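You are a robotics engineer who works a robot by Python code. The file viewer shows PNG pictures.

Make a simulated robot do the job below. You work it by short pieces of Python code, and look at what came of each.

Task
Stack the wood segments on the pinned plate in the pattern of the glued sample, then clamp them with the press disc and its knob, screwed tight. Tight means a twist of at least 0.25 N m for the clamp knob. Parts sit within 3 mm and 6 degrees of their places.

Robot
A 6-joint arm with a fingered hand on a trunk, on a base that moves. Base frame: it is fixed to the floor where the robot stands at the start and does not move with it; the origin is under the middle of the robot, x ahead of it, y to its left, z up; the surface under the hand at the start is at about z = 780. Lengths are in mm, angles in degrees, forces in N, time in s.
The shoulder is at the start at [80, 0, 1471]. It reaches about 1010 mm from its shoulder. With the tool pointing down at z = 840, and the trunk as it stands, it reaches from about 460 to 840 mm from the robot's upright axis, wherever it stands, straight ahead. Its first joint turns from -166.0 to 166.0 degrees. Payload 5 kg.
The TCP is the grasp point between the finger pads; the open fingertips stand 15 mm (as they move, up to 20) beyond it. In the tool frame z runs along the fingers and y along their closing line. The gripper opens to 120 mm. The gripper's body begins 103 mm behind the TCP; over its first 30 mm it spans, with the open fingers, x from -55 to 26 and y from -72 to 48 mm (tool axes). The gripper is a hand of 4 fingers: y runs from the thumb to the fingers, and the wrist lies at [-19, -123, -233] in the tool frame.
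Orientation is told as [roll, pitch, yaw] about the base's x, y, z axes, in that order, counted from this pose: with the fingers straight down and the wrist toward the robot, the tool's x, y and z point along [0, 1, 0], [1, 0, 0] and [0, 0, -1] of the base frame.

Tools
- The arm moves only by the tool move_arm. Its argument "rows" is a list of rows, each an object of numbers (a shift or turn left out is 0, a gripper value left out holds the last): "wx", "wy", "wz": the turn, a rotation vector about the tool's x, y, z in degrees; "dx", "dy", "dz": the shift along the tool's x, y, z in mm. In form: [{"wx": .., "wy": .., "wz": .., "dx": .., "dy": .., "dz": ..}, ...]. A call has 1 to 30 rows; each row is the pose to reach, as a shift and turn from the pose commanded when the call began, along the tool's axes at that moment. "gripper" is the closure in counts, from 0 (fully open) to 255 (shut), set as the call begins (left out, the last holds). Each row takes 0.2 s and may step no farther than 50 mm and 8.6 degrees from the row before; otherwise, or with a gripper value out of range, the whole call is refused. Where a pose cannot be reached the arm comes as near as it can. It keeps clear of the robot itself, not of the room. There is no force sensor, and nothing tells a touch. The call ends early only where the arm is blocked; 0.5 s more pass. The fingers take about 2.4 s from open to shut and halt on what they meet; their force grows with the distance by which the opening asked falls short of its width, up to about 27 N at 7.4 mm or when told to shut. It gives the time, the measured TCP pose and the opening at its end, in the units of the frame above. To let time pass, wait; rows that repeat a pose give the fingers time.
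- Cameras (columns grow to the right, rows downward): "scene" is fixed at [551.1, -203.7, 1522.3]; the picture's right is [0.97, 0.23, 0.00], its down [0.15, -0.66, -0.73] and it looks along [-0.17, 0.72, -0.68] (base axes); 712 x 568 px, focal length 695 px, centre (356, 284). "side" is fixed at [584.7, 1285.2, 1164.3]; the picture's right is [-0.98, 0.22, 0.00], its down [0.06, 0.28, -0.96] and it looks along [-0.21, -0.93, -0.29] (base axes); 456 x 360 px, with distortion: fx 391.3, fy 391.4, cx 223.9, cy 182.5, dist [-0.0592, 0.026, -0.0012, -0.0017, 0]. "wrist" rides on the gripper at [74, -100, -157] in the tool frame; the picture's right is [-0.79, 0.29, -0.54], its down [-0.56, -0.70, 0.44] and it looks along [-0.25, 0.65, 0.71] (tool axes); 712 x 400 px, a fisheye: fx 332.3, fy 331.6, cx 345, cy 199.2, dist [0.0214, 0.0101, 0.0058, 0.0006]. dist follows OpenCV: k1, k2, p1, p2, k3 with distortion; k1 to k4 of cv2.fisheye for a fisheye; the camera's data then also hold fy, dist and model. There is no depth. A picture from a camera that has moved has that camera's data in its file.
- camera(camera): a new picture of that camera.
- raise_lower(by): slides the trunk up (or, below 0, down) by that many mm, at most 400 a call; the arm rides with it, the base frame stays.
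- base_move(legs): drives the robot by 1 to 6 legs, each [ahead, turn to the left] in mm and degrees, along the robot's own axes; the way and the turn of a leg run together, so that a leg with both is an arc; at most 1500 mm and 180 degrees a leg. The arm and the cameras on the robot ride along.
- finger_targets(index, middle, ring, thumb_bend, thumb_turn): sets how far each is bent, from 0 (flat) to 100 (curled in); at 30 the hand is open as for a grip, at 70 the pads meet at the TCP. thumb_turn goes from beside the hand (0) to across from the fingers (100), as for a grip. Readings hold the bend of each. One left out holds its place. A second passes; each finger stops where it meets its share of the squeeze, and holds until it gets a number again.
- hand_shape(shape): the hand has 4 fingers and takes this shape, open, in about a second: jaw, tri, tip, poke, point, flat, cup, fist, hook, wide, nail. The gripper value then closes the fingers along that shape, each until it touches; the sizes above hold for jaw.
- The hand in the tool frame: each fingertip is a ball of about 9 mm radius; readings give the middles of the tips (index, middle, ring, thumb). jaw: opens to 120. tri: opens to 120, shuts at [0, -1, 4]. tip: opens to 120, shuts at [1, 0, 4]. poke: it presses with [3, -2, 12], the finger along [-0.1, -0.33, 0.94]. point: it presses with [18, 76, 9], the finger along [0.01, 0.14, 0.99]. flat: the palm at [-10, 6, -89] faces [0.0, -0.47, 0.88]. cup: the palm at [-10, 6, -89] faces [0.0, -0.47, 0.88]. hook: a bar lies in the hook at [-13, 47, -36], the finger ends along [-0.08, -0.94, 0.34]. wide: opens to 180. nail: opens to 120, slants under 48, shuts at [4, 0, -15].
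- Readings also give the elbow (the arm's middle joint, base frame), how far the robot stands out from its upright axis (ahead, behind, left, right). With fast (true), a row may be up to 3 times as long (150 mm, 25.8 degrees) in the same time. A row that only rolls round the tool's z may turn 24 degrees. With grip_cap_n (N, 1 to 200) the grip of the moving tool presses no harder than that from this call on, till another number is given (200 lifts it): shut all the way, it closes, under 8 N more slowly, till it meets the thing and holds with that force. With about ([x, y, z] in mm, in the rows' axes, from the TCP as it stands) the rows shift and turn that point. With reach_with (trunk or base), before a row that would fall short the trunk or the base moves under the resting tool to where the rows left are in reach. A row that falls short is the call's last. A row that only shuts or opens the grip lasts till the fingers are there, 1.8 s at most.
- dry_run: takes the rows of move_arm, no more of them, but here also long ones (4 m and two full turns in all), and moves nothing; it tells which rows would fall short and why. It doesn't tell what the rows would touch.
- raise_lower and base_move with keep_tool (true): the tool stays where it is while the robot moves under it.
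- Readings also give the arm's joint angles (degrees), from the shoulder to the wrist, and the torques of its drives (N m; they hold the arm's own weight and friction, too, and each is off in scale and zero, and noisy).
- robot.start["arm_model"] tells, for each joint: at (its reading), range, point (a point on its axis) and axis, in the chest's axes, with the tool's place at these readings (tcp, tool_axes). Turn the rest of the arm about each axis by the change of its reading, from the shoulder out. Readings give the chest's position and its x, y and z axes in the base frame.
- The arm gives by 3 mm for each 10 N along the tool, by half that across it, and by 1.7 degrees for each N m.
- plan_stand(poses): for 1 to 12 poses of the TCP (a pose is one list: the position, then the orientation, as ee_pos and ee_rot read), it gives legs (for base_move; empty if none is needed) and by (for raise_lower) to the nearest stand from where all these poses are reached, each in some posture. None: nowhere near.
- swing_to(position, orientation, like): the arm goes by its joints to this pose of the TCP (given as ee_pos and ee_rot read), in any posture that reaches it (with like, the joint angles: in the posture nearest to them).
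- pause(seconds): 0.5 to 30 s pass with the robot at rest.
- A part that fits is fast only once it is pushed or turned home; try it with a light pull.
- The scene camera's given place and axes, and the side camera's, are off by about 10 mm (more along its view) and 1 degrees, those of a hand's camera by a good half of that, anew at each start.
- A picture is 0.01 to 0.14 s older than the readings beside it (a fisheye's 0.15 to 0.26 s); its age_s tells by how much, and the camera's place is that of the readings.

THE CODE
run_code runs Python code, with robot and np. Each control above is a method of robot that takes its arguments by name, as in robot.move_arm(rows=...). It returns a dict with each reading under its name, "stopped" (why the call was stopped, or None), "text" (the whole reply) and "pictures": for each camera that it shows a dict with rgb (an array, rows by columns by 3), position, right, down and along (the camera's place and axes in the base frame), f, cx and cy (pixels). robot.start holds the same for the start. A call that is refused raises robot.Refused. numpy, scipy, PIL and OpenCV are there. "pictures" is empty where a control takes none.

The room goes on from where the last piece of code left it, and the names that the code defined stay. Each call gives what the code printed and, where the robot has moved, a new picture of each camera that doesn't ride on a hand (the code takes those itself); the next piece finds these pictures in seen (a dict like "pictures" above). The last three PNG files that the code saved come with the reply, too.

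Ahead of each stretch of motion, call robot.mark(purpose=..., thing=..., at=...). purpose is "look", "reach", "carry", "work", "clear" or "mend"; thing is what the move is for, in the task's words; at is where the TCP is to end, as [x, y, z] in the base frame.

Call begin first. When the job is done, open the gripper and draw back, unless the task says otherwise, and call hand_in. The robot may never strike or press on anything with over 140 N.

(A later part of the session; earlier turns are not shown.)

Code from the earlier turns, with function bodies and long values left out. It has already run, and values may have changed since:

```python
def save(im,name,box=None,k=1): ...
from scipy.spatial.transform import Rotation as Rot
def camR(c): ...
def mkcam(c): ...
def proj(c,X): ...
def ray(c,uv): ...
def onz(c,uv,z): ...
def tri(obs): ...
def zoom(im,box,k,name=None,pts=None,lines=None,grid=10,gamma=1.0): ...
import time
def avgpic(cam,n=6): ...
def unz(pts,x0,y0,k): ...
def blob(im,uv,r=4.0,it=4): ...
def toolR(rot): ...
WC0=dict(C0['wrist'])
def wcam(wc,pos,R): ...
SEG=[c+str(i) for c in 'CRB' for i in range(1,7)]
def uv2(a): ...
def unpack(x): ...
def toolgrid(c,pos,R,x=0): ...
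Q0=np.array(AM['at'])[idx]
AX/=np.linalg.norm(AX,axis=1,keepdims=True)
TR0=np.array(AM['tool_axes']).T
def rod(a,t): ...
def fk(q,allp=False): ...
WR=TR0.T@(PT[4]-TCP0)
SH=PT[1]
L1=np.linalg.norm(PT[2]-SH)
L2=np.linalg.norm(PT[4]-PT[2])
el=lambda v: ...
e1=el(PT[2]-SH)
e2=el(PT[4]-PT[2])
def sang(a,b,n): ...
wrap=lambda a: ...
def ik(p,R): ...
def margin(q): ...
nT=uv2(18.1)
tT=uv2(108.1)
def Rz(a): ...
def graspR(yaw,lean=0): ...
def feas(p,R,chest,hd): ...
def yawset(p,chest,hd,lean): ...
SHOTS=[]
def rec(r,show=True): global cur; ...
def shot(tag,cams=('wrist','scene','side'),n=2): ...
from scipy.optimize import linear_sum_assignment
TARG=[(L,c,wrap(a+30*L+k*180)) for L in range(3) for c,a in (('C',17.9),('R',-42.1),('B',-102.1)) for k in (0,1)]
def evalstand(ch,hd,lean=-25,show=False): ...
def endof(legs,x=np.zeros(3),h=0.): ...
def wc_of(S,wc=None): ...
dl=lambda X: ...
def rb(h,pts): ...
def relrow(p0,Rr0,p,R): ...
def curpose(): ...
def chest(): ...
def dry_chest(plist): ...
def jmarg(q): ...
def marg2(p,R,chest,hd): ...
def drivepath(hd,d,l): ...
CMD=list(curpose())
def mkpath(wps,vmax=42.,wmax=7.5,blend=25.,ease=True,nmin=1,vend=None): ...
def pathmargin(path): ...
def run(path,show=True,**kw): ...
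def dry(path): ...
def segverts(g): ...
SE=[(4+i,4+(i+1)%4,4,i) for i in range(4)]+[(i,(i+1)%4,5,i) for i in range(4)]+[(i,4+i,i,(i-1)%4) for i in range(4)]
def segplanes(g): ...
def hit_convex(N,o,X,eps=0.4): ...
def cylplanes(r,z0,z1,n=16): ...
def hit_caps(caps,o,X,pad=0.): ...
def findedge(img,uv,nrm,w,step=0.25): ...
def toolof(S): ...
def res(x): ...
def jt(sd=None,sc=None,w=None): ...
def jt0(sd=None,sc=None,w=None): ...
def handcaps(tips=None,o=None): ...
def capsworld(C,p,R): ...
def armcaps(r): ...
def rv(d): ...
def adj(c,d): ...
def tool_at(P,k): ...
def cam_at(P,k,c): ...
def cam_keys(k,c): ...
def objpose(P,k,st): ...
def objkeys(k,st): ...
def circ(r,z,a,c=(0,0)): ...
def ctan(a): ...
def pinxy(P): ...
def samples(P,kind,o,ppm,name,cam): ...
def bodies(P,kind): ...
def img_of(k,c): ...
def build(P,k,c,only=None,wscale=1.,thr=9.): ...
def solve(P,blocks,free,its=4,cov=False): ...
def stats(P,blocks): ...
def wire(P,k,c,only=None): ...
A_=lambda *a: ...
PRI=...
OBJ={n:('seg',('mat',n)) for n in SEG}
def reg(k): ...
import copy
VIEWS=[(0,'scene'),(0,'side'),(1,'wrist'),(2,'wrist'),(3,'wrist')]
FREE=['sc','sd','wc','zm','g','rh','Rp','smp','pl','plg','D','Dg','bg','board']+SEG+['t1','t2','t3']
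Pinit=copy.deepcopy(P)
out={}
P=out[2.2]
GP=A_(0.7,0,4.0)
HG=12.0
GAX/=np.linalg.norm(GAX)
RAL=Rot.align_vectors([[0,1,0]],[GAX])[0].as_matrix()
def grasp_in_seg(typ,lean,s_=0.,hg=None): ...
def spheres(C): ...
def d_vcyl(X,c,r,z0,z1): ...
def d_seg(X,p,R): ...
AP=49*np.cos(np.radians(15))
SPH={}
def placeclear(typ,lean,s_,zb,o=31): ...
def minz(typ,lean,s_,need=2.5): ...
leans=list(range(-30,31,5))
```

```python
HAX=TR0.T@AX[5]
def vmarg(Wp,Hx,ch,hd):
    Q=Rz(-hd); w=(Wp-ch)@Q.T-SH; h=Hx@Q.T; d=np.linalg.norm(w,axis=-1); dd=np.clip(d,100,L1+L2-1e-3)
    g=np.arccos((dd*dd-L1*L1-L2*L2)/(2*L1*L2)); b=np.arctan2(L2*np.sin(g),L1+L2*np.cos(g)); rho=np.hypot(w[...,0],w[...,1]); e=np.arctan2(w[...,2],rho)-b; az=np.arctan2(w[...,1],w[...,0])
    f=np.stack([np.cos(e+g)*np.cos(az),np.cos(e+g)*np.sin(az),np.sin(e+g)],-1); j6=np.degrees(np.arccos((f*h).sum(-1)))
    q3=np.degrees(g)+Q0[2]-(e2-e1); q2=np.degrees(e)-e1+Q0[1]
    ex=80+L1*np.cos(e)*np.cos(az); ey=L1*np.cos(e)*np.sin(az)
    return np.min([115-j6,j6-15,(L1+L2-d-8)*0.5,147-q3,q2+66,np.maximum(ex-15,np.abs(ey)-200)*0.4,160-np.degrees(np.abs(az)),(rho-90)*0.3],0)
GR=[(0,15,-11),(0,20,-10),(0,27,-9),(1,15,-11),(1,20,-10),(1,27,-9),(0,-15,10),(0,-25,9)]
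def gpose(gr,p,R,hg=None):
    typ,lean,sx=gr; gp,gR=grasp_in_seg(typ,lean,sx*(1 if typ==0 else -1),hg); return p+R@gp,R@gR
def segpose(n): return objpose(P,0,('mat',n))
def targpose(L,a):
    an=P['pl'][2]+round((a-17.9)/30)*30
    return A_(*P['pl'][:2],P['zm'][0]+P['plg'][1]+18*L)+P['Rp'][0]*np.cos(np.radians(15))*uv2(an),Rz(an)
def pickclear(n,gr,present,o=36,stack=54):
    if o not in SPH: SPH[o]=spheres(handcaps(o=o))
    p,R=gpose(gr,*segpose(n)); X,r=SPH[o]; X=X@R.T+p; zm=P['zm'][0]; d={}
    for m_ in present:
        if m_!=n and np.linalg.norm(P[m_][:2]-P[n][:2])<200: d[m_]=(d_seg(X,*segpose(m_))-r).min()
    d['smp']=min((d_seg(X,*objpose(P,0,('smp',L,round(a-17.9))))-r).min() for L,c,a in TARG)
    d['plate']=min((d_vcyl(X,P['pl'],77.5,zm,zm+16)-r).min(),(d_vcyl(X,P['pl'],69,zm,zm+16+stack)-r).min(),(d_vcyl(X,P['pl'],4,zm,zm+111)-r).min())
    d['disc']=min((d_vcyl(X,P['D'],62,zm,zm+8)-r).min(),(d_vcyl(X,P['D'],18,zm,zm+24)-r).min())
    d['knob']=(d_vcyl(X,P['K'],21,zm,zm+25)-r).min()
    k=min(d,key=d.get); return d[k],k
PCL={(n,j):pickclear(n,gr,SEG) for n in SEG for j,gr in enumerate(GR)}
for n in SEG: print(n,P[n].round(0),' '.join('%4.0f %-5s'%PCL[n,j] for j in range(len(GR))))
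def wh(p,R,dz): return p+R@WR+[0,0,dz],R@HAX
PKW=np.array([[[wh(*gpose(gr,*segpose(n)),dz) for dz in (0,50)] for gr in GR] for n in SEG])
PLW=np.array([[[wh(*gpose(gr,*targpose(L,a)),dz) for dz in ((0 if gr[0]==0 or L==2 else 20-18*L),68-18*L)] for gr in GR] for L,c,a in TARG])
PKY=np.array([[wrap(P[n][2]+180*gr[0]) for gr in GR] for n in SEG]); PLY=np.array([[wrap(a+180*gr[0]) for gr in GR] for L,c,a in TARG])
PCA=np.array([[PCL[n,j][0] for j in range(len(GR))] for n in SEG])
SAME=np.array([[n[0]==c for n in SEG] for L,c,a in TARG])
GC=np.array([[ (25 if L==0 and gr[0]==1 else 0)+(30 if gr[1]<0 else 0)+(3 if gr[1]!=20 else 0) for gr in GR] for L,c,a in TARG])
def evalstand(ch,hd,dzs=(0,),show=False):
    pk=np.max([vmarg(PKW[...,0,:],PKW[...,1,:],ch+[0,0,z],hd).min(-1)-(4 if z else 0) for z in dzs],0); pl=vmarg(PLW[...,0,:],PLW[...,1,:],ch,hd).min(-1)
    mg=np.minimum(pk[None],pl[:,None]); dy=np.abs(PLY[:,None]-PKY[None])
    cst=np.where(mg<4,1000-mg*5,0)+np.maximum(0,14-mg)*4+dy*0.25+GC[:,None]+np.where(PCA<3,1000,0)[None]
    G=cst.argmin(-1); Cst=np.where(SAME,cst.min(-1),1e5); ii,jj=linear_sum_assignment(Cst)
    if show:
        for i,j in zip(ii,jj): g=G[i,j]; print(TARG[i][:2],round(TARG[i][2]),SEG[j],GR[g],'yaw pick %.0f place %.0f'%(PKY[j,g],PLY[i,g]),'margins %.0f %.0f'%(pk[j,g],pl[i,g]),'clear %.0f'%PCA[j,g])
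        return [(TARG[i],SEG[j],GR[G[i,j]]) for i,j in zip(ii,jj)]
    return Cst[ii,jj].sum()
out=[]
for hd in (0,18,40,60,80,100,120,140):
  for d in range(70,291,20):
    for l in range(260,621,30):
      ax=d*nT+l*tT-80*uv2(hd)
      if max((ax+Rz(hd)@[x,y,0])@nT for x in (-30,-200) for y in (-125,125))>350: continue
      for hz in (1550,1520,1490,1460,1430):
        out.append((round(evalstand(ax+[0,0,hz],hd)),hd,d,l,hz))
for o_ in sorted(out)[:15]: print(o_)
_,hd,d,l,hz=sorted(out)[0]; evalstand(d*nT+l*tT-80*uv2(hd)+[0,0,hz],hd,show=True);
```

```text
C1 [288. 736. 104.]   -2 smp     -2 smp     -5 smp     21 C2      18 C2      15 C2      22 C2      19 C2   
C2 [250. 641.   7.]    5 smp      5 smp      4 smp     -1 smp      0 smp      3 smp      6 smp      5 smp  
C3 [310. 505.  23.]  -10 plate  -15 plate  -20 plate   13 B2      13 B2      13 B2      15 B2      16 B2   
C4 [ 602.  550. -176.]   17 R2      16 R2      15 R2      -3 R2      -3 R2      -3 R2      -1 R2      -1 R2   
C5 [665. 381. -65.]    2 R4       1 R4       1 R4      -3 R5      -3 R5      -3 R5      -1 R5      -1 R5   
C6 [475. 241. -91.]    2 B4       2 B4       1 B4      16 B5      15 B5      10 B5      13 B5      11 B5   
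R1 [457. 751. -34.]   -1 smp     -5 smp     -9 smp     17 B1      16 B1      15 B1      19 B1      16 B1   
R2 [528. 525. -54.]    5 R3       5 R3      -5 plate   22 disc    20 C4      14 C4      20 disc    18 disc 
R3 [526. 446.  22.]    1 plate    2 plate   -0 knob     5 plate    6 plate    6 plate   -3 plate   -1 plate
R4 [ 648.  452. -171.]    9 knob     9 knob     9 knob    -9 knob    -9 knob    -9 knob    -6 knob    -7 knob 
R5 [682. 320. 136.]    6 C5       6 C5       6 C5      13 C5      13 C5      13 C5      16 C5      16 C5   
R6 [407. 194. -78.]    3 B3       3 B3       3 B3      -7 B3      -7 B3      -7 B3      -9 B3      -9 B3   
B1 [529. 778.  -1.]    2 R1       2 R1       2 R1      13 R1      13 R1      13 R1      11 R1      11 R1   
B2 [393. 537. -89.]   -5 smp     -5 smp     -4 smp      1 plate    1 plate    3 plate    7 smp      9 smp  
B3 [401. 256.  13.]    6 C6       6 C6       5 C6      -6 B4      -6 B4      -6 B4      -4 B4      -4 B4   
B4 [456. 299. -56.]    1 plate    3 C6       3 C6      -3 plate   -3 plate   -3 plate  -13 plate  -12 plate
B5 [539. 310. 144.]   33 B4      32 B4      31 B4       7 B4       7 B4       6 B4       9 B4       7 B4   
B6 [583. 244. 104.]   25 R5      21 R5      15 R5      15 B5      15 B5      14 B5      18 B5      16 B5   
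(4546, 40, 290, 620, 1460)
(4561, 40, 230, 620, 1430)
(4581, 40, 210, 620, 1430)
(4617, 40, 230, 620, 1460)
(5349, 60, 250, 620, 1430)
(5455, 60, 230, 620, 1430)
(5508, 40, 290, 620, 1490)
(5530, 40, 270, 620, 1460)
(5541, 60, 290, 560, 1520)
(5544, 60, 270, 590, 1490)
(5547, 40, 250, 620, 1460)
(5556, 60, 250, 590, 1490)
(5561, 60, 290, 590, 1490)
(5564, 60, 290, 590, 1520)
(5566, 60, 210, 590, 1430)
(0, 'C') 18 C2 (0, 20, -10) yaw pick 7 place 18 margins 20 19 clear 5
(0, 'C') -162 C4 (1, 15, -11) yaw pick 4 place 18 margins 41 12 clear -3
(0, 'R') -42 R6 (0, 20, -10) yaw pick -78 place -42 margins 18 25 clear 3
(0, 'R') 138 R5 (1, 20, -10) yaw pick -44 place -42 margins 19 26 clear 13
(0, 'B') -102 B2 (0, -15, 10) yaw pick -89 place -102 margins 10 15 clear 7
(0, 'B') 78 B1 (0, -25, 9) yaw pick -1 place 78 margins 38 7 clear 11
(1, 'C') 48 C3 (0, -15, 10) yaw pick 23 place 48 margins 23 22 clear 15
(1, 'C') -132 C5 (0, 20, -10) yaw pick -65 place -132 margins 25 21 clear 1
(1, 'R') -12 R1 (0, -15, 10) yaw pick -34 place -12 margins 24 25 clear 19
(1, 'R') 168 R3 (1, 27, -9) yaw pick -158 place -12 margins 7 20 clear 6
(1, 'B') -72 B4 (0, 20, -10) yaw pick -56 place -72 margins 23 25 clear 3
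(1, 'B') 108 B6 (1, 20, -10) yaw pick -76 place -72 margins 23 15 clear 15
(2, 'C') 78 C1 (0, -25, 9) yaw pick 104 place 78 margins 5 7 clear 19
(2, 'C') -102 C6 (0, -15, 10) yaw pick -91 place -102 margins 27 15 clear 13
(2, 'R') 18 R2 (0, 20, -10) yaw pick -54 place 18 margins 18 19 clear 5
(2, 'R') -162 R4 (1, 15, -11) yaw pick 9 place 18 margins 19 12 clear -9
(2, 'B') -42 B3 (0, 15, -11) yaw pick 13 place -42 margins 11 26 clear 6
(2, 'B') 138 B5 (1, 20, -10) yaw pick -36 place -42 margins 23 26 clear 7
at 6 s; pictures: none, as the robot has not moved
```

```python
GR=[(0,15,-11),(0,20,-10),(0,27,-9),(1,15,-11),(1,20,-10),(1,27,-9),(0,-15,10),(0,-25,9)]
def pickinfo(n,gr,o=34):
    if o not in SPH: SPH[o]=spheres(handcaps(o=o))
    p,R=gpose(gr,*segpose(n)); X,r=SPH[o]; X=X@R.T+p; zm=P['zm'][0]; nb={}
    for m_ in SEG:
        if m_!=n and np.linalg.norm(P[m_][:2]-P[n][:2])<200: nb[m_]=(d_seg(X,*segpose(m_))-r).min()
    st=min(min((d_seg(X,*objpose(P,0,('smp',L,round(a-17.9))))-r).min() for L,c,a in TARG),(d_vcyl(X,P['pl'],77.5,zm,zm+16)-r).min(),(d_vcyl(X,P['pl'],52,zm,zm+68)-r).min(),(d_vcyl(X,P['pl'],4,zm,zm+111)-r).min(),
           (d_vcyl(X,P['D'],62,zm,zm+8)-r).min(),(d_vcyl(X,P['D'],18,zm,zm+24)-r).min(),(d_vcyl(X,P['K'],21,zm,zm+25)-r).min())
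    lay=[];c=st
    for L in range(3):
        c=min(c,min((d_seg(X,*targpose(L,a))-r).min() for L_,c_,a in TARG if L_==L)); lay.append(c)
    return nb,lay
PI={(n,j):pickinfo(n,gr) for n in SEG for j,gr in enumerate(GR)}
NEED=3.5
PST=np.array([[PI[n,j][1] for j in range(len(GR))] for n in SEG])   # seg,gr,layer
BLK={(n,j):[m_ for m_,v in PI[n,j][0].items() if v<NEED] for n in SEG for j in range(len(GR))}
NB=np.array([[len(BLK[n,j]) for j in range(len(GR))] for n in SEG])
LAY=np.array([t[0] for t in TARG])
for n in SEG: print(n,' | '.join('%3.0f %-5s'%(PI[n,j][1][2],','.join(BLK[n,j])) for j in range(len(GR))))
KNW=np.array([wh(A_(*P['pl'][:2],905),graspR(y,0),0) for y in range(-180,180,10)])
def costs(ch,hd,dzs=(0,)):
    pk=np.max([vmarg(PKW[...,0,:],PKW[...,1,:],ch+[0,0,z],hd).min(-1)-(6 if z else 0) for z in dzs],0); pl=vmarg(PLW[...,0,:],PLW[...,1,:],ch,hd).min(-1)
    mg=np.minimum(pk[None],pl[:,None]); dy=np.abs(PLY[:,None]-PKY[None])
    stc=PST[:,:,LAY].transpose(2,0,1)
    cst=np.where(mg<4,1000-mg*5,0)+np.maximum(0,14-mg)*4+np.where(dy>150,300,0)+dy*0.25+GC[:,None]+np.where(stc<NEED,1000,0)+np.maximum(0,7-stc)*4
    return np.where(SAME[...,None],cst,1e5),pk,pl
def evalstand(ch,hd,dzs=(0,)):
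    cst,pk,pl=costs(ch,hd,dzs); cst=cst+NB[None]*(2-LAY)[:,None,None]*15
    Cst=cst.min(-1); ii,jj=linear_sum_assignment(Cst); return Cst[ii,jj].sum()
out=[]
for hd in (-20,0,18,40,60,80,100,120,140):
  for d in range(70,311,20):
    for l in range(230,741,30):
      ax=d*nT+l*tT-80*uv2(hd)
      if max((ax+Rz(hd)@[x,y,0])@nT for x in (-30,-200) for y in (-125,125))>345: continue
      for hz in (1550,1520,1490,1460,1430,1400):
        out.append((round(evalstand(ax+[0,0,hz],hd)),hd,d,l,hz))
out.sort()
for o_ in out[:15]: print(o_)
```

```text
C1  -1       |  -2       |  -5       |  27       |  27       |  27       |  25       |  25      
C2   6       |   5       |   5       |  -1       |   1       |   3       |   6       |   5      
C3  -3       |  -7       | -14       |  34       |  31       |  26       |  35       |  30      
C4  22       |  22       |  16       |  43 R2    |  40 R2    |  34 R2    |  43 R2    |  42 R2   
C5  15 R4    |  14 R4    |  13 R4    |  41 R5    |  42 R5    |  42 R5    |  39 R5    |  40 R5   
C6  44 B4    |  43 B4    |  39 B4    |  70       |  70       |  71       |  67       |  68      
R1  -1       |  -5       |  -9       |  38       |  38       |  38       |  41       |  41      
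R2  17       |   8       |  -4       |  22       |  22       |  16       |  20       |  19      
R3   4       |   4       |  -0       |   7       |   7       |   7       |   1       |   1      
R4   9       |   9       |  10       |  -8       |  -8       |  -9       |  -6       |  -7      
R5  72       |  72       |  72       |  73       |  73       |  74       |  78       |  78      
R6  95 B3    |  95 B3    |  96 B3    |  88 B3    |  87 B3    |  86 B3    |  79 B3    |  73 B3   
B1  30 R1    |  26 R1    |  20 R1    |  71       |  70       |  69       |  70       |  70      
B2  -5       |  -5       |  -4       |   9       |   8       |   7       |   7       |  10      
B3  71       |  70       |  69       |  17 B4    |  11 B4    |  -1 B4    |  34 B4    |  22 B4   
B4   4       |   4       |   4 C6    |   1       |   1       |   1       |  -4       |  -5      
B5  43       |  40       |  36       |  40       |  40       |  40       |  43       |  43      
B6 106       | 106       | 105       |  77       |  69       |  57       | 109       | 105      
(1568, 40, 310, 620, 1490)
(1584, 40, 290, 620, 1490)
(1590, 40, 310, 650, 1460)
(1595, 60, 310, 560, 1520)
(1607, 60, 290, 560, 1520)
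(1610, 40, 290, 650, 1460)
(1611, 40, 290, 620, 1460)
(1619, 60, 310, 590, 1520)
(1622, 40, 310, 650, 1490)
(1627, 40, 270, 650, 1430)
(1627, 40, 270, 650, 1460)
(1630, 60, 310, 590, 1490)
(1632, 60, 310, 560, 1550)
(1633, 60, 270, 590, 1490)
(1636, 40, 230, 620, 1430)
at 6 s; pictures: none, as the robot has not moved
```

```python
GR=[(0,15,-11),(0,20,-10),(0,27,-9),(1,15,-11),(1,20,-10),(1,27,-9),(0,-15,10),(0,-25,9),(1,-30,10),(1,-36,9)]
MZ=[minz(g[0],g[1],g[2]*(1 if g[0]==0 else -1)) for g in GR]; print(MZ)
PI={(n,j):pickinfo(n,gr) for n in SEG for j,gr in enumerate(GR)}
PST=np.array([[PI[n,j][1] for j in range(len(GR))] for n in SEG])
BLK={(n,j):[m_ for m_,v in PI[n,j][0].items() if v<NEED] for n in SEG for j in range(len(GR))}
NB=np.array([[len(BLK[n,j]) for j in range(len(GR))] for n in SEG])
PKW=np.array([[[wh(*gpose(gr,*segpose(n)),dz) for dz in (0,60)] for gr in GR] for n in SEG])
PLW=np.array([[[wh(*gpose(gr,*targpose(L,a)),dz) for dz in (max(0,MZ[j]-18*L),70-18*L)] for j,gr in enumerate(GR)] for L,c,a in TARG])
PKY=np.array([[wrap(P[n][2]+180*gr[0]+15)-15 for gr in GR] for n in SEG]); PLY=np.array([[wrap(a+180*gr[0]+15)-15 for gr in GR] for L,c,a in TARG])
GC=np.array([[max(0,MZ[j]-18*L-3)**1.3*0.7+(10 if gr[1]<0 else 0)+(3 if gr[1]!=20 else 0) for j,gr in enumerate(GR)] for L,c,a in TARG])
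print([PI['R4',j][1][2].round(0) for j in range(len(GR))])
out=[]
for hd in (0,18,40,60,80,100,120):
  for d in range(70,311,20):
    for l in range(230,741,30):
      ax=d*nT+l*tT-80*uv2(hd)
      if max((ax+Rz(hd)@[x,y,0])@nT for x in (-30,-200) for y in (-125,125))>335: continue
      for hz in (1550,1520,1490,1470,1440,1410):
        out.append((round(evalstand(ax+[0,0,hz],hd)),hd,d,l,hz))
out.sort()
for o_ in out[:12]: print(o_)
print([o_ for o_ in out if o_[4]==1470][:6]); print([o_ for o_ in out if o_[3]<500][:6])
```

```text
[4, 4, 4, 20, 22, 26, 10, 12, 40, 38]
[np.float64(9.0), np.float64(9.0), np.float64(10.0), np.float64(-8.0), np.float64(-8.0), np.float64(-9.0), np.float64(-6.0), np.float64(-7.0), np.float64(9.0), np.float64(9.0)]
(475, 40, 310, 620, 1490)
(482, 40, 290, 620, 1490)
(488, 40, 310, 620, 1520)
(497, 40, 290, 620, 1470)
(499, 40, 290, 650, 1470)
(501, 40, 310, 650, 1470)
(506, 100, 90, 290, 1440)
(507, 40, 310, 650, 1490)
(507, 60, 310, 560, 1520)
(512, 100, 90, 260, 1440)
(514, 100, 70, 260, 1440)
(515, 60, 250, 590, 1490)
[(497, 40, 290, 620, 1470), (499, 40, 290, 650, 1470), (501, 40, 310, 650, 1470), (517, 40, 310, 620, 1470), (519, 60, 230, 590, 1470), (530, 60, 190, 560, 1470)]
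[(506, 100, 90, 290, 1440), (512, 100, 90, 260, 1440), (514, 100, 70, 260, 1440), (519, 100, 90, 230, 1440), (527, 80, 70, 230, 1410), (527, 80, 70, 380, 1440)]
at 6 s; pictures: none, as the robot has not moved
```

```python
import itertools, random
def orderplan(ch,hd,beam=400,done=(),left=None):
    cst,pk,pl=costs(ch,hd); left=tuple(SEG) if left is None else tuple(left)
    states=[(0.,frozenset(done),frozenset(left),[],25.)]
    for step in range(len(done),18):
        L=step//6; new={}
        for c0,dn,lf,seq,yw in states:
            for i,(Lt,c,a) in enumerate(TARG):
                if Lt!=L or i in dn: continue
                nn=sum(1 for i2 in dn if TARG[i2][0]==L and abs(abs(wrap(TARG[i2][2]-a))-60)<1)
                for j,n in enumerate(SEG):
                    if n[0]!=c or n not in lf: continue
                    best=None
                    for g,gr in enumerate(GR):
                        if cst[i,j,g]>900 or any(b in lf for b in BLK[n,g]): continue
                        near=min([v for m_,v in PI[n,g][0].items() if m_ in lf]+[9])
                        cc=cst[i,j,g]+abs(PKY[j,g]-yw)*0.15+max(0,8-near)*4+(nn==2)*(25+2*max(0,MZ[g]-18*L-4))+(nn==1)*0.3*max(0,MZ[g]-18*L-4)
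                        if best is None or cc<best[0]: best=(cc,g)
                    if best is None: continue
                    key=(dn|{i},lf-{n}); v=(c0+best[0],key[0],key[1],seq+[(i,n,best[1])],PLY[i,best[1]])
                    if key not in new or v[0]<new[key][0]: new[key]=v
        sc=[]
        Cm=cst.min(-1)
        for v in new.values():
            I=[i for i in range(18) if i not in v[1]]; J=[j for j,n in enumerate(SEG) if n in v[2]]
            h=0
            if I: sub=Cm[np.ix_(I,J)]; a_,b_=linear_sum_assignment(sub); h=sub[a_,b_].sum()
            sc.append((v[0]+h,v))
        sc.sort(key=lambda x:x[0]); states=[v for _,v in sc[:beam]]
        if not states: return 1e9,[],pk,pl
    return states[0][0],states[0][3],pk,pl
def showplan(seq,pk,pl):
    lf=set(n for _,n,_ in seq)
    for i,n,g in seq:
        j=SEG.index(n); lf.discard(n); near=min([v for m_,v in PI[n,g][0].items() if m_ in lf]+[PI[n,g][1][TARG[i][0]]])
        print(' L%d %s %4.0f'%TARG[i],n,GR[g],'yaw %4.0f -> %4.0f'%(PKY[j,g],PLY[i,g]),'marg %2.0f %2.0f'%(pk[j,g],pl[i,g]),'clear %.0f'%near)
for hd,d,l,hz in [(100,90,290,1440),(60,230,590,1471),(40,290,620,1471),(60,190,560,1471)]:
    ch=d*nT+l*tT-80*uv2(hd)+[0,0,hz]; c_,seq,pk,pl=orderplan(ch,hd,150); print(hd,d,l,hz,ch,round(c_))
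    showplan(seq,pk,pl)
    print(' knob',''.join('#' if v>4 else '.' for v in vmarg(KNW[:,0],KNW[:,1],ch,hd)))
    for nm,pp in (('disc',[*P['D'][:2],815]),('kpick',[*P['K'][:2],815])):
        Z=np.array([wh(A_(*pp),graspR(y,0),0) for y in range(-180,180,10)]); print(' '+nm[:4],''.join('#' if v>4 else '.' for v in vmarg(Z[:,0],Z[:,1],ch,hd)))
```

```text
100 90 290 1440 [   9.34  224.83 1440.  ] 690
 L0 B -102 B2 (1, 15, -11) yaw   91 ->   78 marg 18  7 clear 9
 L0 C -162 C6 (1, 15, -11) yaw   89 ->   18 marg  8 23 clear 17
 L0 R  138 R5 (1, 15, -11) yaw  -44 ->  -42 marg 19 14 clear 14
 L0 R  -42 R2 (0, 20, -10) yaw  -54 ->  -42 marg 36 24 clear 5
 L0 C   18 C3 (0, 15, -11) yaw   23 ->   18 marg 21 24 clear 6
 L0 B   78 B3 (0, 20, -10) yaw   13 ->   78 marg 23 13 clear 9
 L1 R  168 R4 (1, -36, 9) yaw    9 ->  -12 marg 16 15 clear 9
 L1 C -132 C4 (1, 20, -10) yaw    4 ->   48 marg 26 18 clear 40
 L1 B  -72 B4 (0, 20, -10) yaw  -56 ->  -72 marg 26 23 clear 4
 L1 B  108 B6 (1, 20, -10) yaw  -76 ->  -72 marg 22 13 clear 15
 L1 R  -12 R6 (0, 20, -10) yaw  -78 ->  -12 marg 29 27 clear 95
 L1 C   48 C2 (0, -15, 10) yaw    7 ->   48 marg 21 26 clear 6
 L2 C   78 C1 (0, -15, 10) yaw  104 ->   78 marg 40 26 clear 25
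 L2 R -162 R1 (1, -30, 10) yaw  146 ->   18 marg 12 11 clear 17
 L2 R   18 R3 (0, 20, -10) yaw   22 ->   18 marg 18 23 clear 4
 L2 B  -42 B1 (0, 20, -10) yaw   -1 ->  -42 marg 25 24 clear 26
 L2 B  138 B5 (1, 15, -11) yaw  -36 ->  -42 marg 23 14 clear 40
 L2 C -102 C5 (0, 27, -9) yaw  -65 -> -102 marg 33  4 clear 13
 knob ...........##################.......
 disc .............###############........
 kpic ..........##################........
60 230 590 1471 [  -4.68  562.98 1471.  ] 696
 L0 R  138 R5 (1, 15, -11) yaw  -44 ->  -42 marg 12 25 clear 14
 L0 B   78 B1 (0, -25, 9) yaw   -1 ->   78 marg 42 15 clear 12
 L0 C   18 C2 (0, 15, -11) yaw    7 ->   18 marg 13 12 clear 6
 L0 R  -42 R2 (0, 20, -10) yaw  -54 ->  -42 marg 25 25 clear 5
 L0 C -162 C4 (1, 15, -11) yaw    4 ->   18 marg 33  9 clear 20
 L0 B -102 B4 (0, 20, -10) yaw  -56 -> -102 marg 21 25 clear 4
 L1 C -132 C6 (0, 20, -10) yaw  -91 -> -132 marg 22 16 clear 12
 L1 R  168 R3 (1, 20, -10) yaw -158 ->  -12 marg  6 26 clear 7
 L1 B  -72 B3 (0, -25, 9) yaw   13 ->  -72 marg 18 24 clear 30
 L1 B  108 B6 (1, 20, -10) yaw  -76 ->  -72 marg 20 20 clear 15
 L1 R  -12 R6 (0, 20, -10) yaw  -78 ->  -12 marg 14 17 clear 95
 L1 C   48 C3 (0, -15, 10) yaw   23 ->   48 marg 22 23 clear 16
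 L2 R -162 R4 (1, -36, 9) yaw    9 ->   18 marg 15 26 clear 9
 L2 B  138 B5 (1, 15, -11) yaw  -36 ->  -42 marg 15 25 clear 40
 L2 C -102 C5 (0, 20, -10) yaw  -65 -> -102 marg 23 24 clear 14
 L2 B  -42 B2 (0, -15, 10) yaw  -89 ->  -42 marg  6 28 clear 7
 L2 R   18 R1 (0, -15, 10) yaw  -34 ->   18 marg 23 26 clear 41
 L2 C   78 C1 (0, -15, 10) yaw  104 ->   78 marg 11 10 clear 25
 knob ......####################..........
 disc ....###########################.....
 kpic .......#################............
40 290 620 1471 [  21.75  627.99 1471.  ] 662
 L0 C   18 C2 (0, 20, -10) yaw    7 ->   18 marg 20 20 clear 5
 L0 B   78 B6 (1, 15, -11) yaw  -76 -> -102 marg 25 14 clear 16
 L0 R  138 R3 (1, 20, -10) yaw -158 ->  -42 marg  5 28 clear 7
 L0 R  -42 R2 (0, 20, -10) yaw  -54 ->  -42 marg 18 25 clear 21
 L0 C -162 C4 (1, 15, -11) yaw    4 ->   18 marg 41 14 clear 20
 L0 B -102 B4 (0, 20, -10) yaw  -56 -> -102 marg 23 21 clear 4
 L1 B  108 B3 (1, 20, -10) yaw -167 ->  -72 marg 14 15 clear 13
 L1 R  168 R5 (1, 20, -10) yaw  -44 ->  -12 marg 16 23 clear 14
 L1 C -132 C6 (0, 20, -10) yaw  -91 -> -132 marg 28 22 clear 12
 L1 B  -72 B2 (0, -15, 10) yaw  -89 ->  -72 marg 10 34 clear 7
 L1 R  -12 R6 (0, 20, -10) yaw  -78 ->  -12 marg 18 21 clear 95
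 L1 C   48 C3 (0, -15, 10) yaw   23 ->   48 marg 23 23 clear 35
 L2 C   78 C1 (0, -25, 9) yaw  104 ->   78 marg  5  8 clear 25
 L2 B  138 B5 (1, 20, -10) yaw  -36 ->  -42 marg 23 28 clear 40
 L2 R   18 R1 (0, -15, 10) yaw  -34 ->   18 marg 24 26 clear 19
 L2 R -162 R4 (1, -36, 9) yaw    9 ->   18 marg 14 27 clear 9
 L2 B  -42 B1 (0, 20, -10) yaw   -1 ->  -42 marg 17 25 clear 26
 L2 C -102 C5 (0, 20, -10) yaw  -65 -> -102 marg 23 21 clear 14
 knob .....###################............
 disc ####################################
 kpic .....####################...........
60 190 560 1471 [ -33.38  522.04 1471.  ] 698
 L0 R  -42 R2 (0, 20, -10) yaw  -54 ->  -42 marg 29 26 clear 5
 L0 B -102 B4 (0, 20, -10) yaw  -56 -> -102 marg 23 24 clear 4
 L0 C -162 C4 (1, 15, -11) yaw    4 ->   18 marg 34 15 clear 20
 L0 R  138 R5 (1, 15, -11) yaw  -44 ->  -42 marg  9 25 clear 14
 L0 B   78 B3 (0, -15, 10) yaw   13 ->   78 marg 17 14 clear 25
 L0 C   18 C3 (0, 15, -11) yaw   23 ->   18 marg 26 18 clear 6
 L1 R  168 R4 (1, -30, 10) yaw    9 ->  -12 marg 18 13 clear 9
 L1 C -132 C5 (0, 27, -9) yaw  -65 -> -132 marg 18 15 clear 13
 L1 B  -72 B2 (0, -15, 10) yaw  -89 ->  -72 marg  4 26 clear 7
 L1 B  108 B6 (1, 20, -10) yaw  -76 ->  -72 marg 25 14 clear 15
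 L1 R  -12 R6 (0, 20, -10) yaw  -78 ->  -12 marg 19 21 clear 40
 L1 C   48 C2 (0, 20, -10) yaw    7 ->   48 marg 16 14 clear 5
 L2 C   78 C1 (0, -15, 10) yaw  104 ->   78 marg 10 14 clear 25
 L2 R -162 R1 (1, -36, 9) yaw  146 ->   18 marg 10 21 clear 11
 L2 R   18 R3 (0, 20, -10) yaw   22 ->   18 marg 21 16 clear 4
 L2 B  -42 B1 (0, 20, -10) yaw   -1 ->  -42 marg 25 26 clear 26
 L2 B  138 B5 (1, 20, -10) yaw  -36 ->  -42 marg 18 26 clear 21
 L2 C -102 C6 (0, 20, -10) yaw  -91 -> -102 marg 26 24 clear 43
 knob ......####################..........
 disc .......#######################......
 kpic ........################............
at 6 s; pictures: none, as the robot has not moved
```

```python
out=[]
for hd in (85,92,100,108):
  for d in range(60,181,15):
    for l in range(230,401,20):
      ax=d*nT+l*tT-80*uv2(hd)
      for hz in (1500,1485,1471,1455,1440,1425):
        out.append((round(evalstand(ax+[0,0,hz],hd)),hd,d,l,hz))
out.sort()
for o_ in out[:8]+[o_ for o_ in out if o_[4]==1471][:4]:
    _,hd,d,l,hz=o_; ch=d*nT+l*tT-80*uv2(hd)+[0,0,hz]; c_,seq,pk,pl=orderplan(ch,hd,60)
    print(o_,ch.round(0),round(c_),sorted(round(min(pk[SEG.index(n),g],pl[i,g])) for i,n,g in seq)[:6])
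```

```text
(500, 100, 90, 250, 1440) [  22.  187. 1440.] 690 [4, 10, 12, 14, 14, 14]
(501, 100, 90, 270, 1455) [  16.  206. 1455.] 690 [5, 9, 10, 13, 14, 14]
(505, 100, 75, 250, 1440) [   8.  182. 1440.] 695 [6, 6, 11, 13, 14, 15]
(506, 100, 90, 290, 1440) [   9.  225. 1440.] 690 [4, 7, 8, 11, 13, 13]
(507, 100, 75, 250, 1425) [   8.  182. 1425.] 698 [6, 9, 11, 14, 14, 14]
(508, 108, 90, 250, 1440) [  33.  190. 1440.] 695 [4, 7, 12, 13, 14, 14]
(508, 108, 105, 230, 1455) [  53.  175. 1455.] 723 [7, 11, 12, 13, 13, 14]
(509, 100, 90, 250, 1455) [  22.  187. 1455.] 699 [5, 8, 11, 12, 14, 14]
(517, 92, 90, 350, 1471) [ -20.  281. 1471.] 714 [5, 5, 9, 14, 14, 14]
(520, 92, 90, 330, 1471) [ -14.  262. 1471.] 719 [6, 8, 8, 12, 12, 12]
(521, 85, 90, 370, 1471) [ -36.  300. 1471.] 723 [5, 8, 8, 13, 13, 13]
(525, 100, 90, 270, 1471) [  16.  206. 1471.] 715 [4, 6, 10, 11, 14, 14]
at 6 s; pictures: none, as the robot has not moved
```

```python
legs=[[0,47.6],[203,30.2]]
pp,RR=curpose(); mg=[]
for h in np.linspace(22.2,69.8,5): mg.append(marg2(pp,RR,A_(0,0,1471),h))
for t in np.linspace(0,1,6):
    x,h=endof([[203*t,30.2*t]],np.zeros(3),69.8); mg.append(marg2(pp,RR,x+[0,0,1471],h))
print(np.round(mg),x,h,marg2(pp,RR,x+[0,0,1445],h))
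if min(mg)>3:
    robot.mark(purpose='reach',thing='wood segments',at=[430,390,975])
    r=rec(robot.base_move(legs=legs,keep_tool=True))
    if not r['stopped']: r=rec(robot.raise_lower(by=-25))
    print(r['text'])
    S=shot('stand',n=3); reg(len(SHOTS)-1)
    zoom(S['wrist']['rgb'],(0,0,712,400),2,'a.png',gamma=0.8,grid=40,lines=wire(P,len(SHOTS)-1,'wrist',SEG+['plate','disc']))
```

```text
[28. 29. 29. 30. 30. 30. 27. 24. 22. 21. 22.] [ 17.84 199.86   0.  ] 100.0 19.04508818850978
t 17.9 pos [429.8, 394.3, 975.3] rot [0.1, 0.1, 25.5] open 32.9 bend [58.0, 93.0, 95.0, 59.0, 100.0] stopped None
t 18.8 pos [430.7, 392.4, 951.7] rot [0.0, 0.1, 25.4] open 32.9 bend [58.0, 93.0, 95.0, 59.0, 100.0] stopped None
time_s: 18.8
ee_pos: [430.7, 392.4, 951.7]
ee_rot: [0.0, 0.1, 25.4]
opening: 32.9
shape: tip
bend: [58.0, 93.0, 95.0, 59.0, 100.0]
fingertips: [[1.1, 25.8, 4.9], [-11.4, -4.1, -55.5], [-33.1, -8.0, -65.4], [0.2, -26.9, 3.1]]
joint angles: [91.5, -3.8, 0.0, 125.5, 10.6, -86.2, -15.2]
joint torques: [-0.99, 4.78, 0.98, 7.95, 0.43, 1.17, 0.2]
elbow: [22.0, 281.4, 1042.2]
trunk travel left (down, up): [-725.0, 115.0]
robot x, y, heading: [21.2, 204.0, 99.0]
stands out: [296.0, 296.0, 338.0, 490.0]
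chest position: [21.9, 201.4, 1447.3]
chest axes: [[-0.1573, 0.9876, 0.0001], [-0.9876, -0.1573, 0.0], [0.0001, -0.0001, 1.0]]
at 19 s; pictures: scene, side, a.png
```

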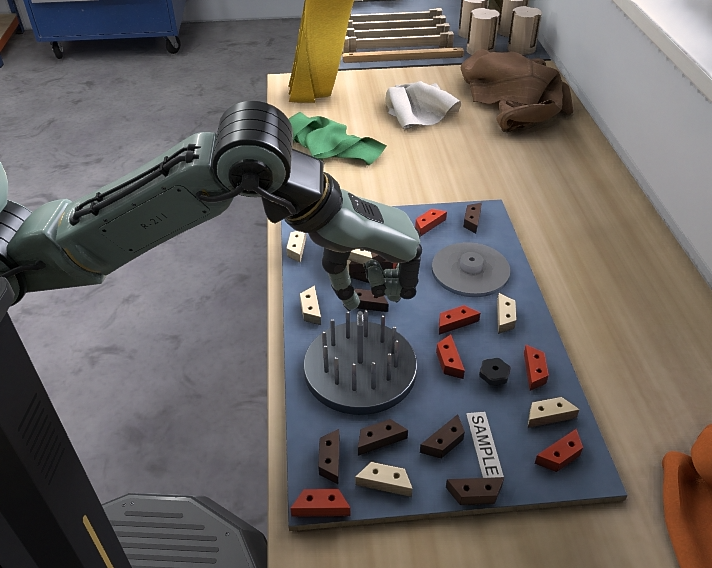

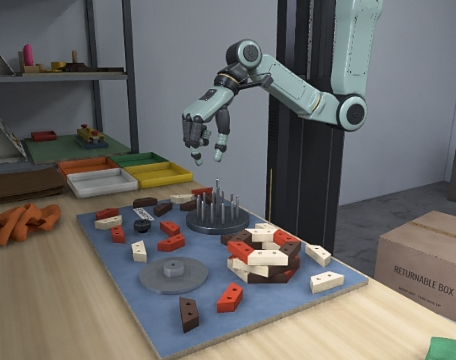

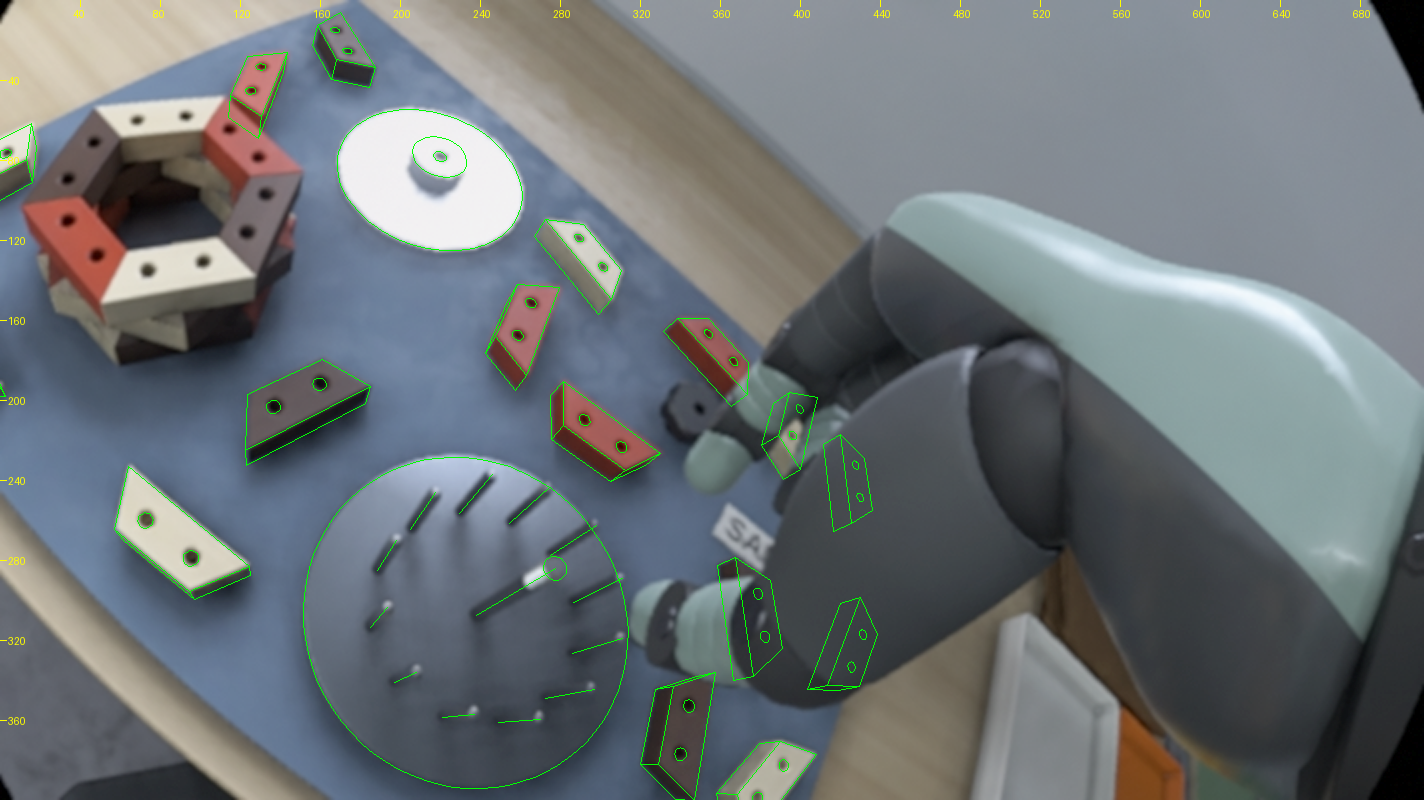

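```python
def facecolors(k,c,n):
    cam=cam_at(P,k,c); objs=SHOTS[k]['objs']; p,R=objpose(P,k,objs[n][1]); V=segverts(P['g']); X=[]
    for i in range(4):
        for f in np.linspace(0.15,0.85,8):
            for z in (5,9,13): X.append(V[i]*(1-f)+V[(i+1)%4]*f+[0,0,z])
    X+= [[x,y,18] for x in (-7,8) for y in (-15,0,15)]
    X=np.array(X)@R.T+p; ok=np.ones(len(X),bool)
    for m_,(kind,st) in objs.items():
        pm,Rm=objpose(P,k,st)
        for N in bodies(P,kind):
            N=N.copy()
            if m_!=n: N[:,3]+=1.0
            ok&=~hit_convex(N,Rm.T@(cam['p']-pm),(X-pm)@Rm,1.0)
    if c=='wrist': ok&=~hit_caps(capsworld(handcaps(SHOTS[k]['r']['fingertips'])[:-2],*tool_at(P,k)),cam['p'],X,4)
    uv=np.round(proj(cam,X[ok])).astype(int); im=SHOTS[k][c]['f32']; g=(uv[:,0]>=0)&(uv[:,0]<im.shape[1])&(uv[:,1]>=0)&(uv[:,1]<im.shape[0])
    return im[uv[g,1],uv[g,0]]
for n in OBJ:
    if n[1]=='s' and n!='disc':
        s_=''
        for k,c in [(0,'scene'),(0,'side'),(1,'wrist'),(2,'wrist'),(3,'wrist')]:
            v=facecolors(k,c,n); s_+='%-24s'%('%s n%d'%(np.median(v,0).astype(int).tolist(),len(v)) if len(v)>2 else '-')
        print('%-9s'%n,s_)
cp,cR=chest(); HD=np.degrees(np.arctan2(cR[1,0],cR[0,0]))
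c_,SEQ,pk,pl=orderplan(cp,HD,400); print(c_); showplan(SEQ,pk,pl)
zoom(SHOTS[4]['wrist']['rgb'],(0,35,165,195),6,'a.png',gamma=0.55,grid=0)
```

```text
Cs0_18    -                       [163, 152, 135] n18     [71, 66, 54] n20        -                       [69, 64, 54] n15        
Cs0_-162  [117, 109, 103] n7      -                       [104, 101, 90] n10      [97, 94, 81] n4         [101, 99, 88] n8        
Rs0_-42   [39, 15, 13] n19        -                       [62, 24, 18] n22        -                       [36, 23, 28] n7         
Rs0_138   [46, 16, 8] n14         [83, 39, 36] n14        [78, 37, 37] n13        [78, 35, 28] n18        [36, 12, 9] n14         
Bs0_-102  [19, 14, 13] n20        -                       [47, 42, 46] n12        -                       [14, 13, 13] n15        
Bs0_78    [21, 11, 7] n19         [52, 40, 37] n22        -                       -                       [11, 7, 6] n23          
Cs1_48    [105, 87, 66] n18       [207, 191, 165] n23     [83, 74, 60] n18        -                       [85, 75, 60] n24        
Cs1_-132  [117, 107, 88] n15      [196, 181, 158] n21     [107, 97, 87] n6        -                       [96, 92, 79] n15        
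Rs1_-12   [103, 40, 32] n11       [122, 53, 46] n6        [84, 31, 20] n23        -                       [84, 47, 42] n5         
Rs1_168   [100, 35, 24] n14       -                       [100, 44, 34] n13       [107, 41, 30] n9        [77, 32, 28] n3         
Bs1_-72   [21, 15, 14] n21        [53, 37, 30] n15        [47, 33, 31] n20        -                       [20, 17, 17] n15        
Bs1_108   [30, 18, 13] n25        [56, 42, 38] n22        [72, 54, 51] n10        [74, 45, 43] n6         [22, 14, 11] n24        
Cs2_78    [112, 90, 66] n30       [230, 217, 196] n30     [191, 185, 168] n14     -                       [86, 73, 56] n30        
Cs2_-102  [98, 90, 76] n30        [217, 201, 177] n30     [170, 162, 149] n30     -                       [79, 76, 66] n30        
Rs2_18    [128, 53, 39] n24       [169, 63, 45] n30       [93, 32, 22] n30        -                       [104, 39, 29] n30       
Rs2_-162  [140, 66, 60] n27       [176, 65, 47] n27       [104, 45, 35] n30       -                       [101, 43, 36] n30       
Bs2_-42   [35, 26, 25] n30        [60, 43, 36] n22        [49, 34, 30] n30        -                       [45, 39, 42] n30        
Bs2_138   [44, 30, 26] n30        [67, 53, 48] n30        [59, 43, 40] n30        [51, 38, 34] n14        [36, 26, 24] n30        
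716.5439864795378
 L0 R  138 R5 (1, 15, -11) yaw  -44 ->  -42 marg 24 12 clear 14
 L0 C -162 C1 (1, 20, -10) yaw  -76 ->   18 marg  4 24 clear 18
 L0 B   78 B3 (0, 20, -10) yaw   13 ->   78 marg 29 15 clear 6
 L0 B -102 B2 (1, 15, -11) yaw   91 ->   78 marg 20  9 clear 9
 L0 C   18 C3 (0, 15, -11) yaw   23 ->   18 marg 15 25 clear 6
 L0 R  -42 R2 (0, 20, -10) yaw  -54 ->  -42 marg 34 21 clear 5
 L1 B  -72 B4 (0, 20, -10) yaw  -56 ->  -72 marg 25 21 clear 4
 L1 R  -12 R6 (0, 20, -10) yaw  -78 ->  -12 marg 29 26 clear 40
 L1 C -132 C4 (1, 20, -10) yaw    4 ->   48 marg 25 22 clear 16
 L1 R  168 R4 (1, -36, 9) yaw    9 ->  -12 marg 14 13 clear 9
 L1 B  108 B6 (1, 27, -9) yaw  -76 ->  -72 marg 26 16 clear 14
 L1 C   48 C5 (0, 20, -10) yaw  -65 ->   48 marg 30 20 clear 14
 L2 C -102 C6 (1, -36, 9) yaw   89 ->   78 marg 19 23 clear 39
 L2 R -162 R1 (1, -36, 9) yaw  146 ->   18 marg 14  9 clear 11
 L2 B  -42 B1 (0, 20, -10) yaw   -1 ->  -42 marg 23 21 clear 26
 L2 B  138 B5 (1, 15, -11) yaw  -36 ->  -42 marg 25 12 clear 40
 L2 R   18 R3 (0, 20, -10) yaw   22 ->   18 marg 22 25 clear 4
 L2 C   78 C2 (0, -15, 10) yaw    7 ->   78 marg 20 26 clear 6
at 19 s; pictures: a.png
```

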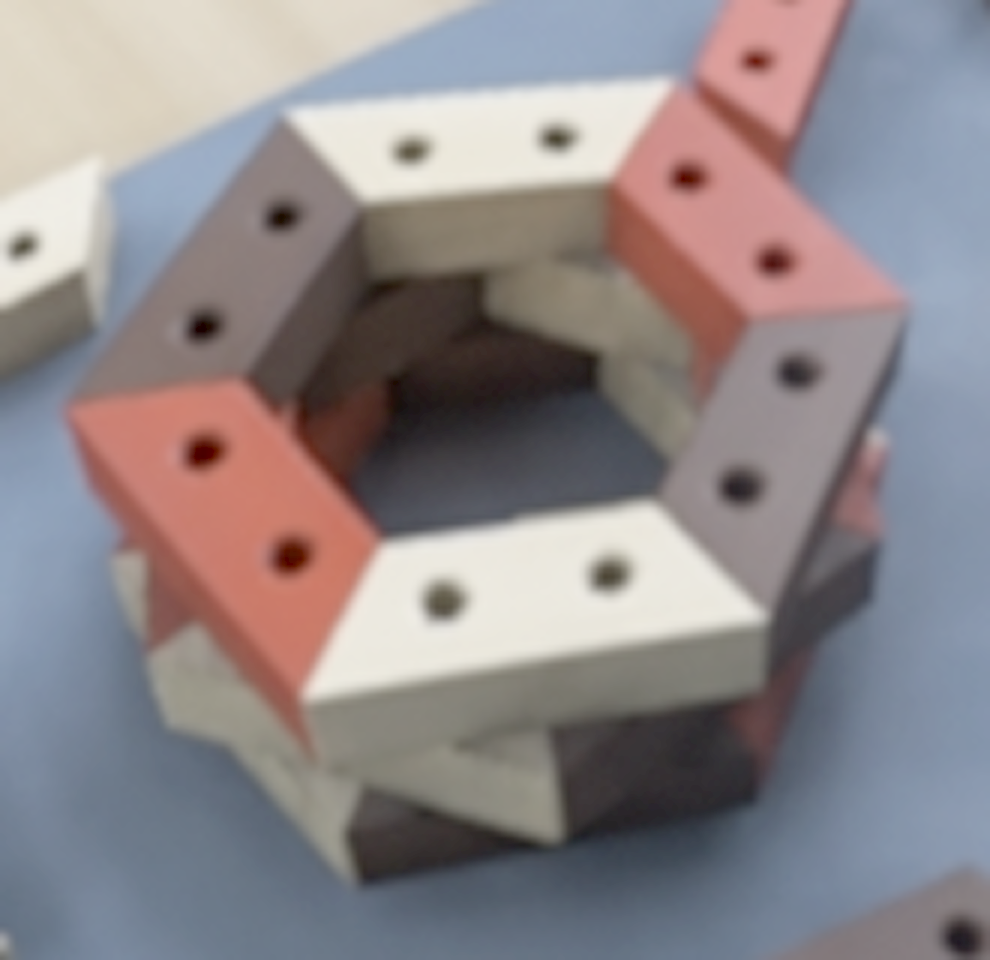

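```python
lib=r'''
def segspheres():
    V=segverts(P['g']); X=[]
    for i,j,_,_ in SE:
        n=int(np.linalg.norm(V[j]-V[i])/3)+2; X.append(V[i]+np.linspace(0,1,n)[:,None]*(V[j]-V[i]))
    X.append([[x,y,0] for x in (-6,0,6) for y in range(-24,25,4)])
    return np.vstack(X)
def obst(X,skip=()):
    zm=P['zm'][0]; d={}; lo=X.min(0)-80; hi=X.max(0)+80
    for n,(kind,st) in OBJ.items():
        if n in skip or st[0]=='held': continue
        p,R=objpose(P,0,st)
        if kind=='seg':
            if (p>lo).all() and (p<hi).all(): d[n]=d_seg(X,p,R)
        elif kind=='plate':
            d['plate']=d_vcyl(X,p,77.5,zm,p[2]); d['rod']=d_vcyl(X,p,4,zm,p[2]+95)
            d['pins']=np.min([d_vcyl(X,p+R@[*xy,0],2.8,zm,p[2]+52) for xy in pinxy(P)],0)
        elif kind=='disc': d[n]=np.minimum(d_vcyl(X,p,62,p[2],p[2]+8),d_vcyl(X,p,18,p[2],p[2]+24))
        elif kind=='knob': d[n]=d_vcyl(X,p,20.5,p[2],p[2]+25)
    d['mat']=X[:,2]-zm
    return {k:v for k,v in d.items() if k not in skip}
def clearance(path,o,held=None,skip=(),hskip=(),sub=3,start=None):
    if o not in SPH: SPH[o]=spheres(handcaps(o=o))
    Xh,r=SPH[o]; best={}; prev=start or (CMD[0],CMD[1]); XS=segspheres()
    for i,(p1,R1) in enumerate(path):
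        w=Rot.from_matrix(prev[1].T@R1).as_rotvec(degrees=True)
        for t in np.arange(1,sub+1)/sub:
            p=prev[0]+t*(p1-prev[0]); R=prev[1]@rv(w*t)
            for k,v in obst(Xh@R.T+p,skip).items():
                c=(v-r).min()
                if c<best.get(k,(1e9,))[0]: best[k]=(round(float(c),1),i)
            if held is not None:
                for k,v in obst((XS@held[1].T+held[0])@R.T+p,tuple(skip)+tuple(hskip)).items():
                    c=v.min()
                    if c<best.get('held-'+k,(1e9,))[0]: best['held-'+k]=(round(float(c),1),i)
        prev=(p1,R1)
    return sorted(best.items(),key=lambda x:x[1])[:5]
def up(pose,dz): return (pose[0]+[0,0,dz],pose[1])
def snap(tag,cams=('wrist','scene','side'),n=2):
    S=shot(tag,cams,n); k=len(SHOTS)-1; reg(k); S['cmd']=(CMD[0].copy(),CMD[1].copy()); return k
def posediff(a,b): return (a[0]-b[0]).round(2),Rot.from_matrix(a[1]@b[1].T).as_rotvec(degrees=True).round(2)
def setcmd(pose): CMD[0],CMD[1]=pose[0].copy(),pose[1].copy()
'''
exec(lib); open('lib3.py','w').write(lib)
BL=sum([build(P,k,c) for k,c in VIEWS+[(4,'wrist')]],[]); sd=solve(P,BL,FREE+['t4'],4); print(stats(P,BL),P['t4'],P['wc'],P['zm'])
print(posediff(tool_at(P,4),curpose()))
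setcmd(tool_at(P,4))
i,n,g=SEQ[0]; G=gpose(GR[g],*segpose(n))
path=mkpath([((CMD[0]+G[0])/2*[1,1,0]+[0,0,935],CMD[1]@rv(0.55*Rot.from_matrix(CMD[1].T@G[1]).as_rotvec(degrees=True))),up(G,45)],blend=100)
print(len(path),pathmargin(path).round(0),clearance(path,33),dry(path))
```

```text
{(0, 'scene'): (2219, 0.13), (0, 'side'): (1134, 0.17), (1, 'wrist'): (1126, 0.15), (2, 'wrist'): (310, 0.32), (3, 'wrist'): (1805, 0.16), (4, 'wrist'): (1800, 0.16)} [-0.34 -0.28  0.19 -0.05 -0.06  0.04] [-1.17  0.56  2.62  0.14 -0.17 -0.04] [796.]
(array([-1.66,  2.23, -0.2 ]), array([ 0.04, -0.01,  0.08]))
12 [22. 24. 26. 25. 25. 25. 25. 25. 25. 24. 24. 24.] [('R5', (31.7, 11)), ('rod', (36.1, 0)), ('C5', (38.5, 11)), ('mat', (46.9, 11)), ('pins', (66.7, 3))] every row is in reach
fingertips at the last pose, as now be
at 19 s; pictures: scene, side
```

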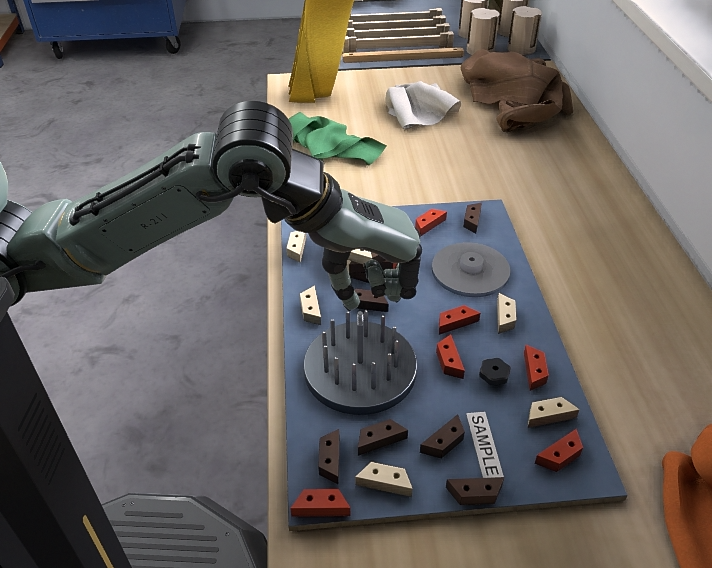

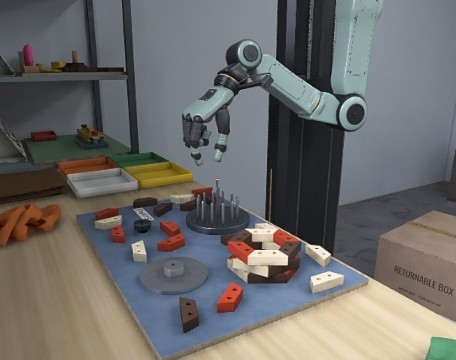

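```python
WC0['p']=A_(74,-100,-157)
for S in SHOTS: S['tool']=toolof(S)
setcmd(tool_at(P,4))
path=mkpath([((CMD[0]+G[0])/2*[1,1,0]+[0,0,935],CMD[1]@rv(0.55*Rot.from_matrix(CMD[1].T@G[1]).as_rotvec(degrees=True))),up(G,45)],blend=100)
robot.mark(purpose='reach',thing='red wood segment',at=G[0].round(0).tolist())
r=run(path,gripper=176)
k=snap('hover R5')
print('cam-cmd',posediff(SHOTS[k]['tool'],CMD))
for S in SHOTS: print(S['tag'],S['tool'][1].T@(np.array(S['r']['ee_pos'])-S['tool'][0]),np.array(S['r']['ee_pos'])-S['tool'][0],posediff((S['tool'][0],toolR(S['r']['ee_rot'])),S['tool'])[1])
zoom(SHOTS[k]['wrist']['rgb'],(0,0,712,400),2,'a.png',gamma=0.8,grid=40,lines=wire(P,k,'wrist',SEG+['plate','disc']),pts=proj(adj(WC0,P['wc']),np.array(r['fingertips'])))
```

```text
t 21.7 pos [672.3, 312.4, 854.8] rot [15.0, -1.9, -45.5] open 35.6 bend [57.0, 93.0, 95.0, 58.0, 100.0] stopped None
   err [-0.4  0.7 -1.9] [-0.16 -0.12  0.06] tips [0.1, 27.3, 5.1] [-0.5, -29.6, 2.9] rows 12
cam-cmd (array([-0.9 , -1.48, -0.58]), array([ 0.07, -0.1 ,  0.04]))
start [ 2.5 -0.2  0.4] [-0.2  2.5 -0.4] [0. 0. 0.]
tip open [ 2.47 -0.21  0.34] [-0.21  2.47 -0.34] [0.01 0.01 0.02]
turn22 [1.19 0.12 1.  ] [-0.34  1.15 -1.  ] [-0.   -0.05  0.06]
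over plate [1.21 0.38 0.79] [-0.17  1.26 -0.79] [-0.06 -0.02 -0.21]
stand [-0.33 -0.08  0.01] [ 0.07 -0.34 -0.01] [-0.08 -0.04 -0.04]
hover R5 [ 1.47 -1.26  1.7 ] [ 0.47  2.18 -1.3 ] [-0.23 -0.02  0.02]
at 22 s; pictures: scene, side, a.png
```

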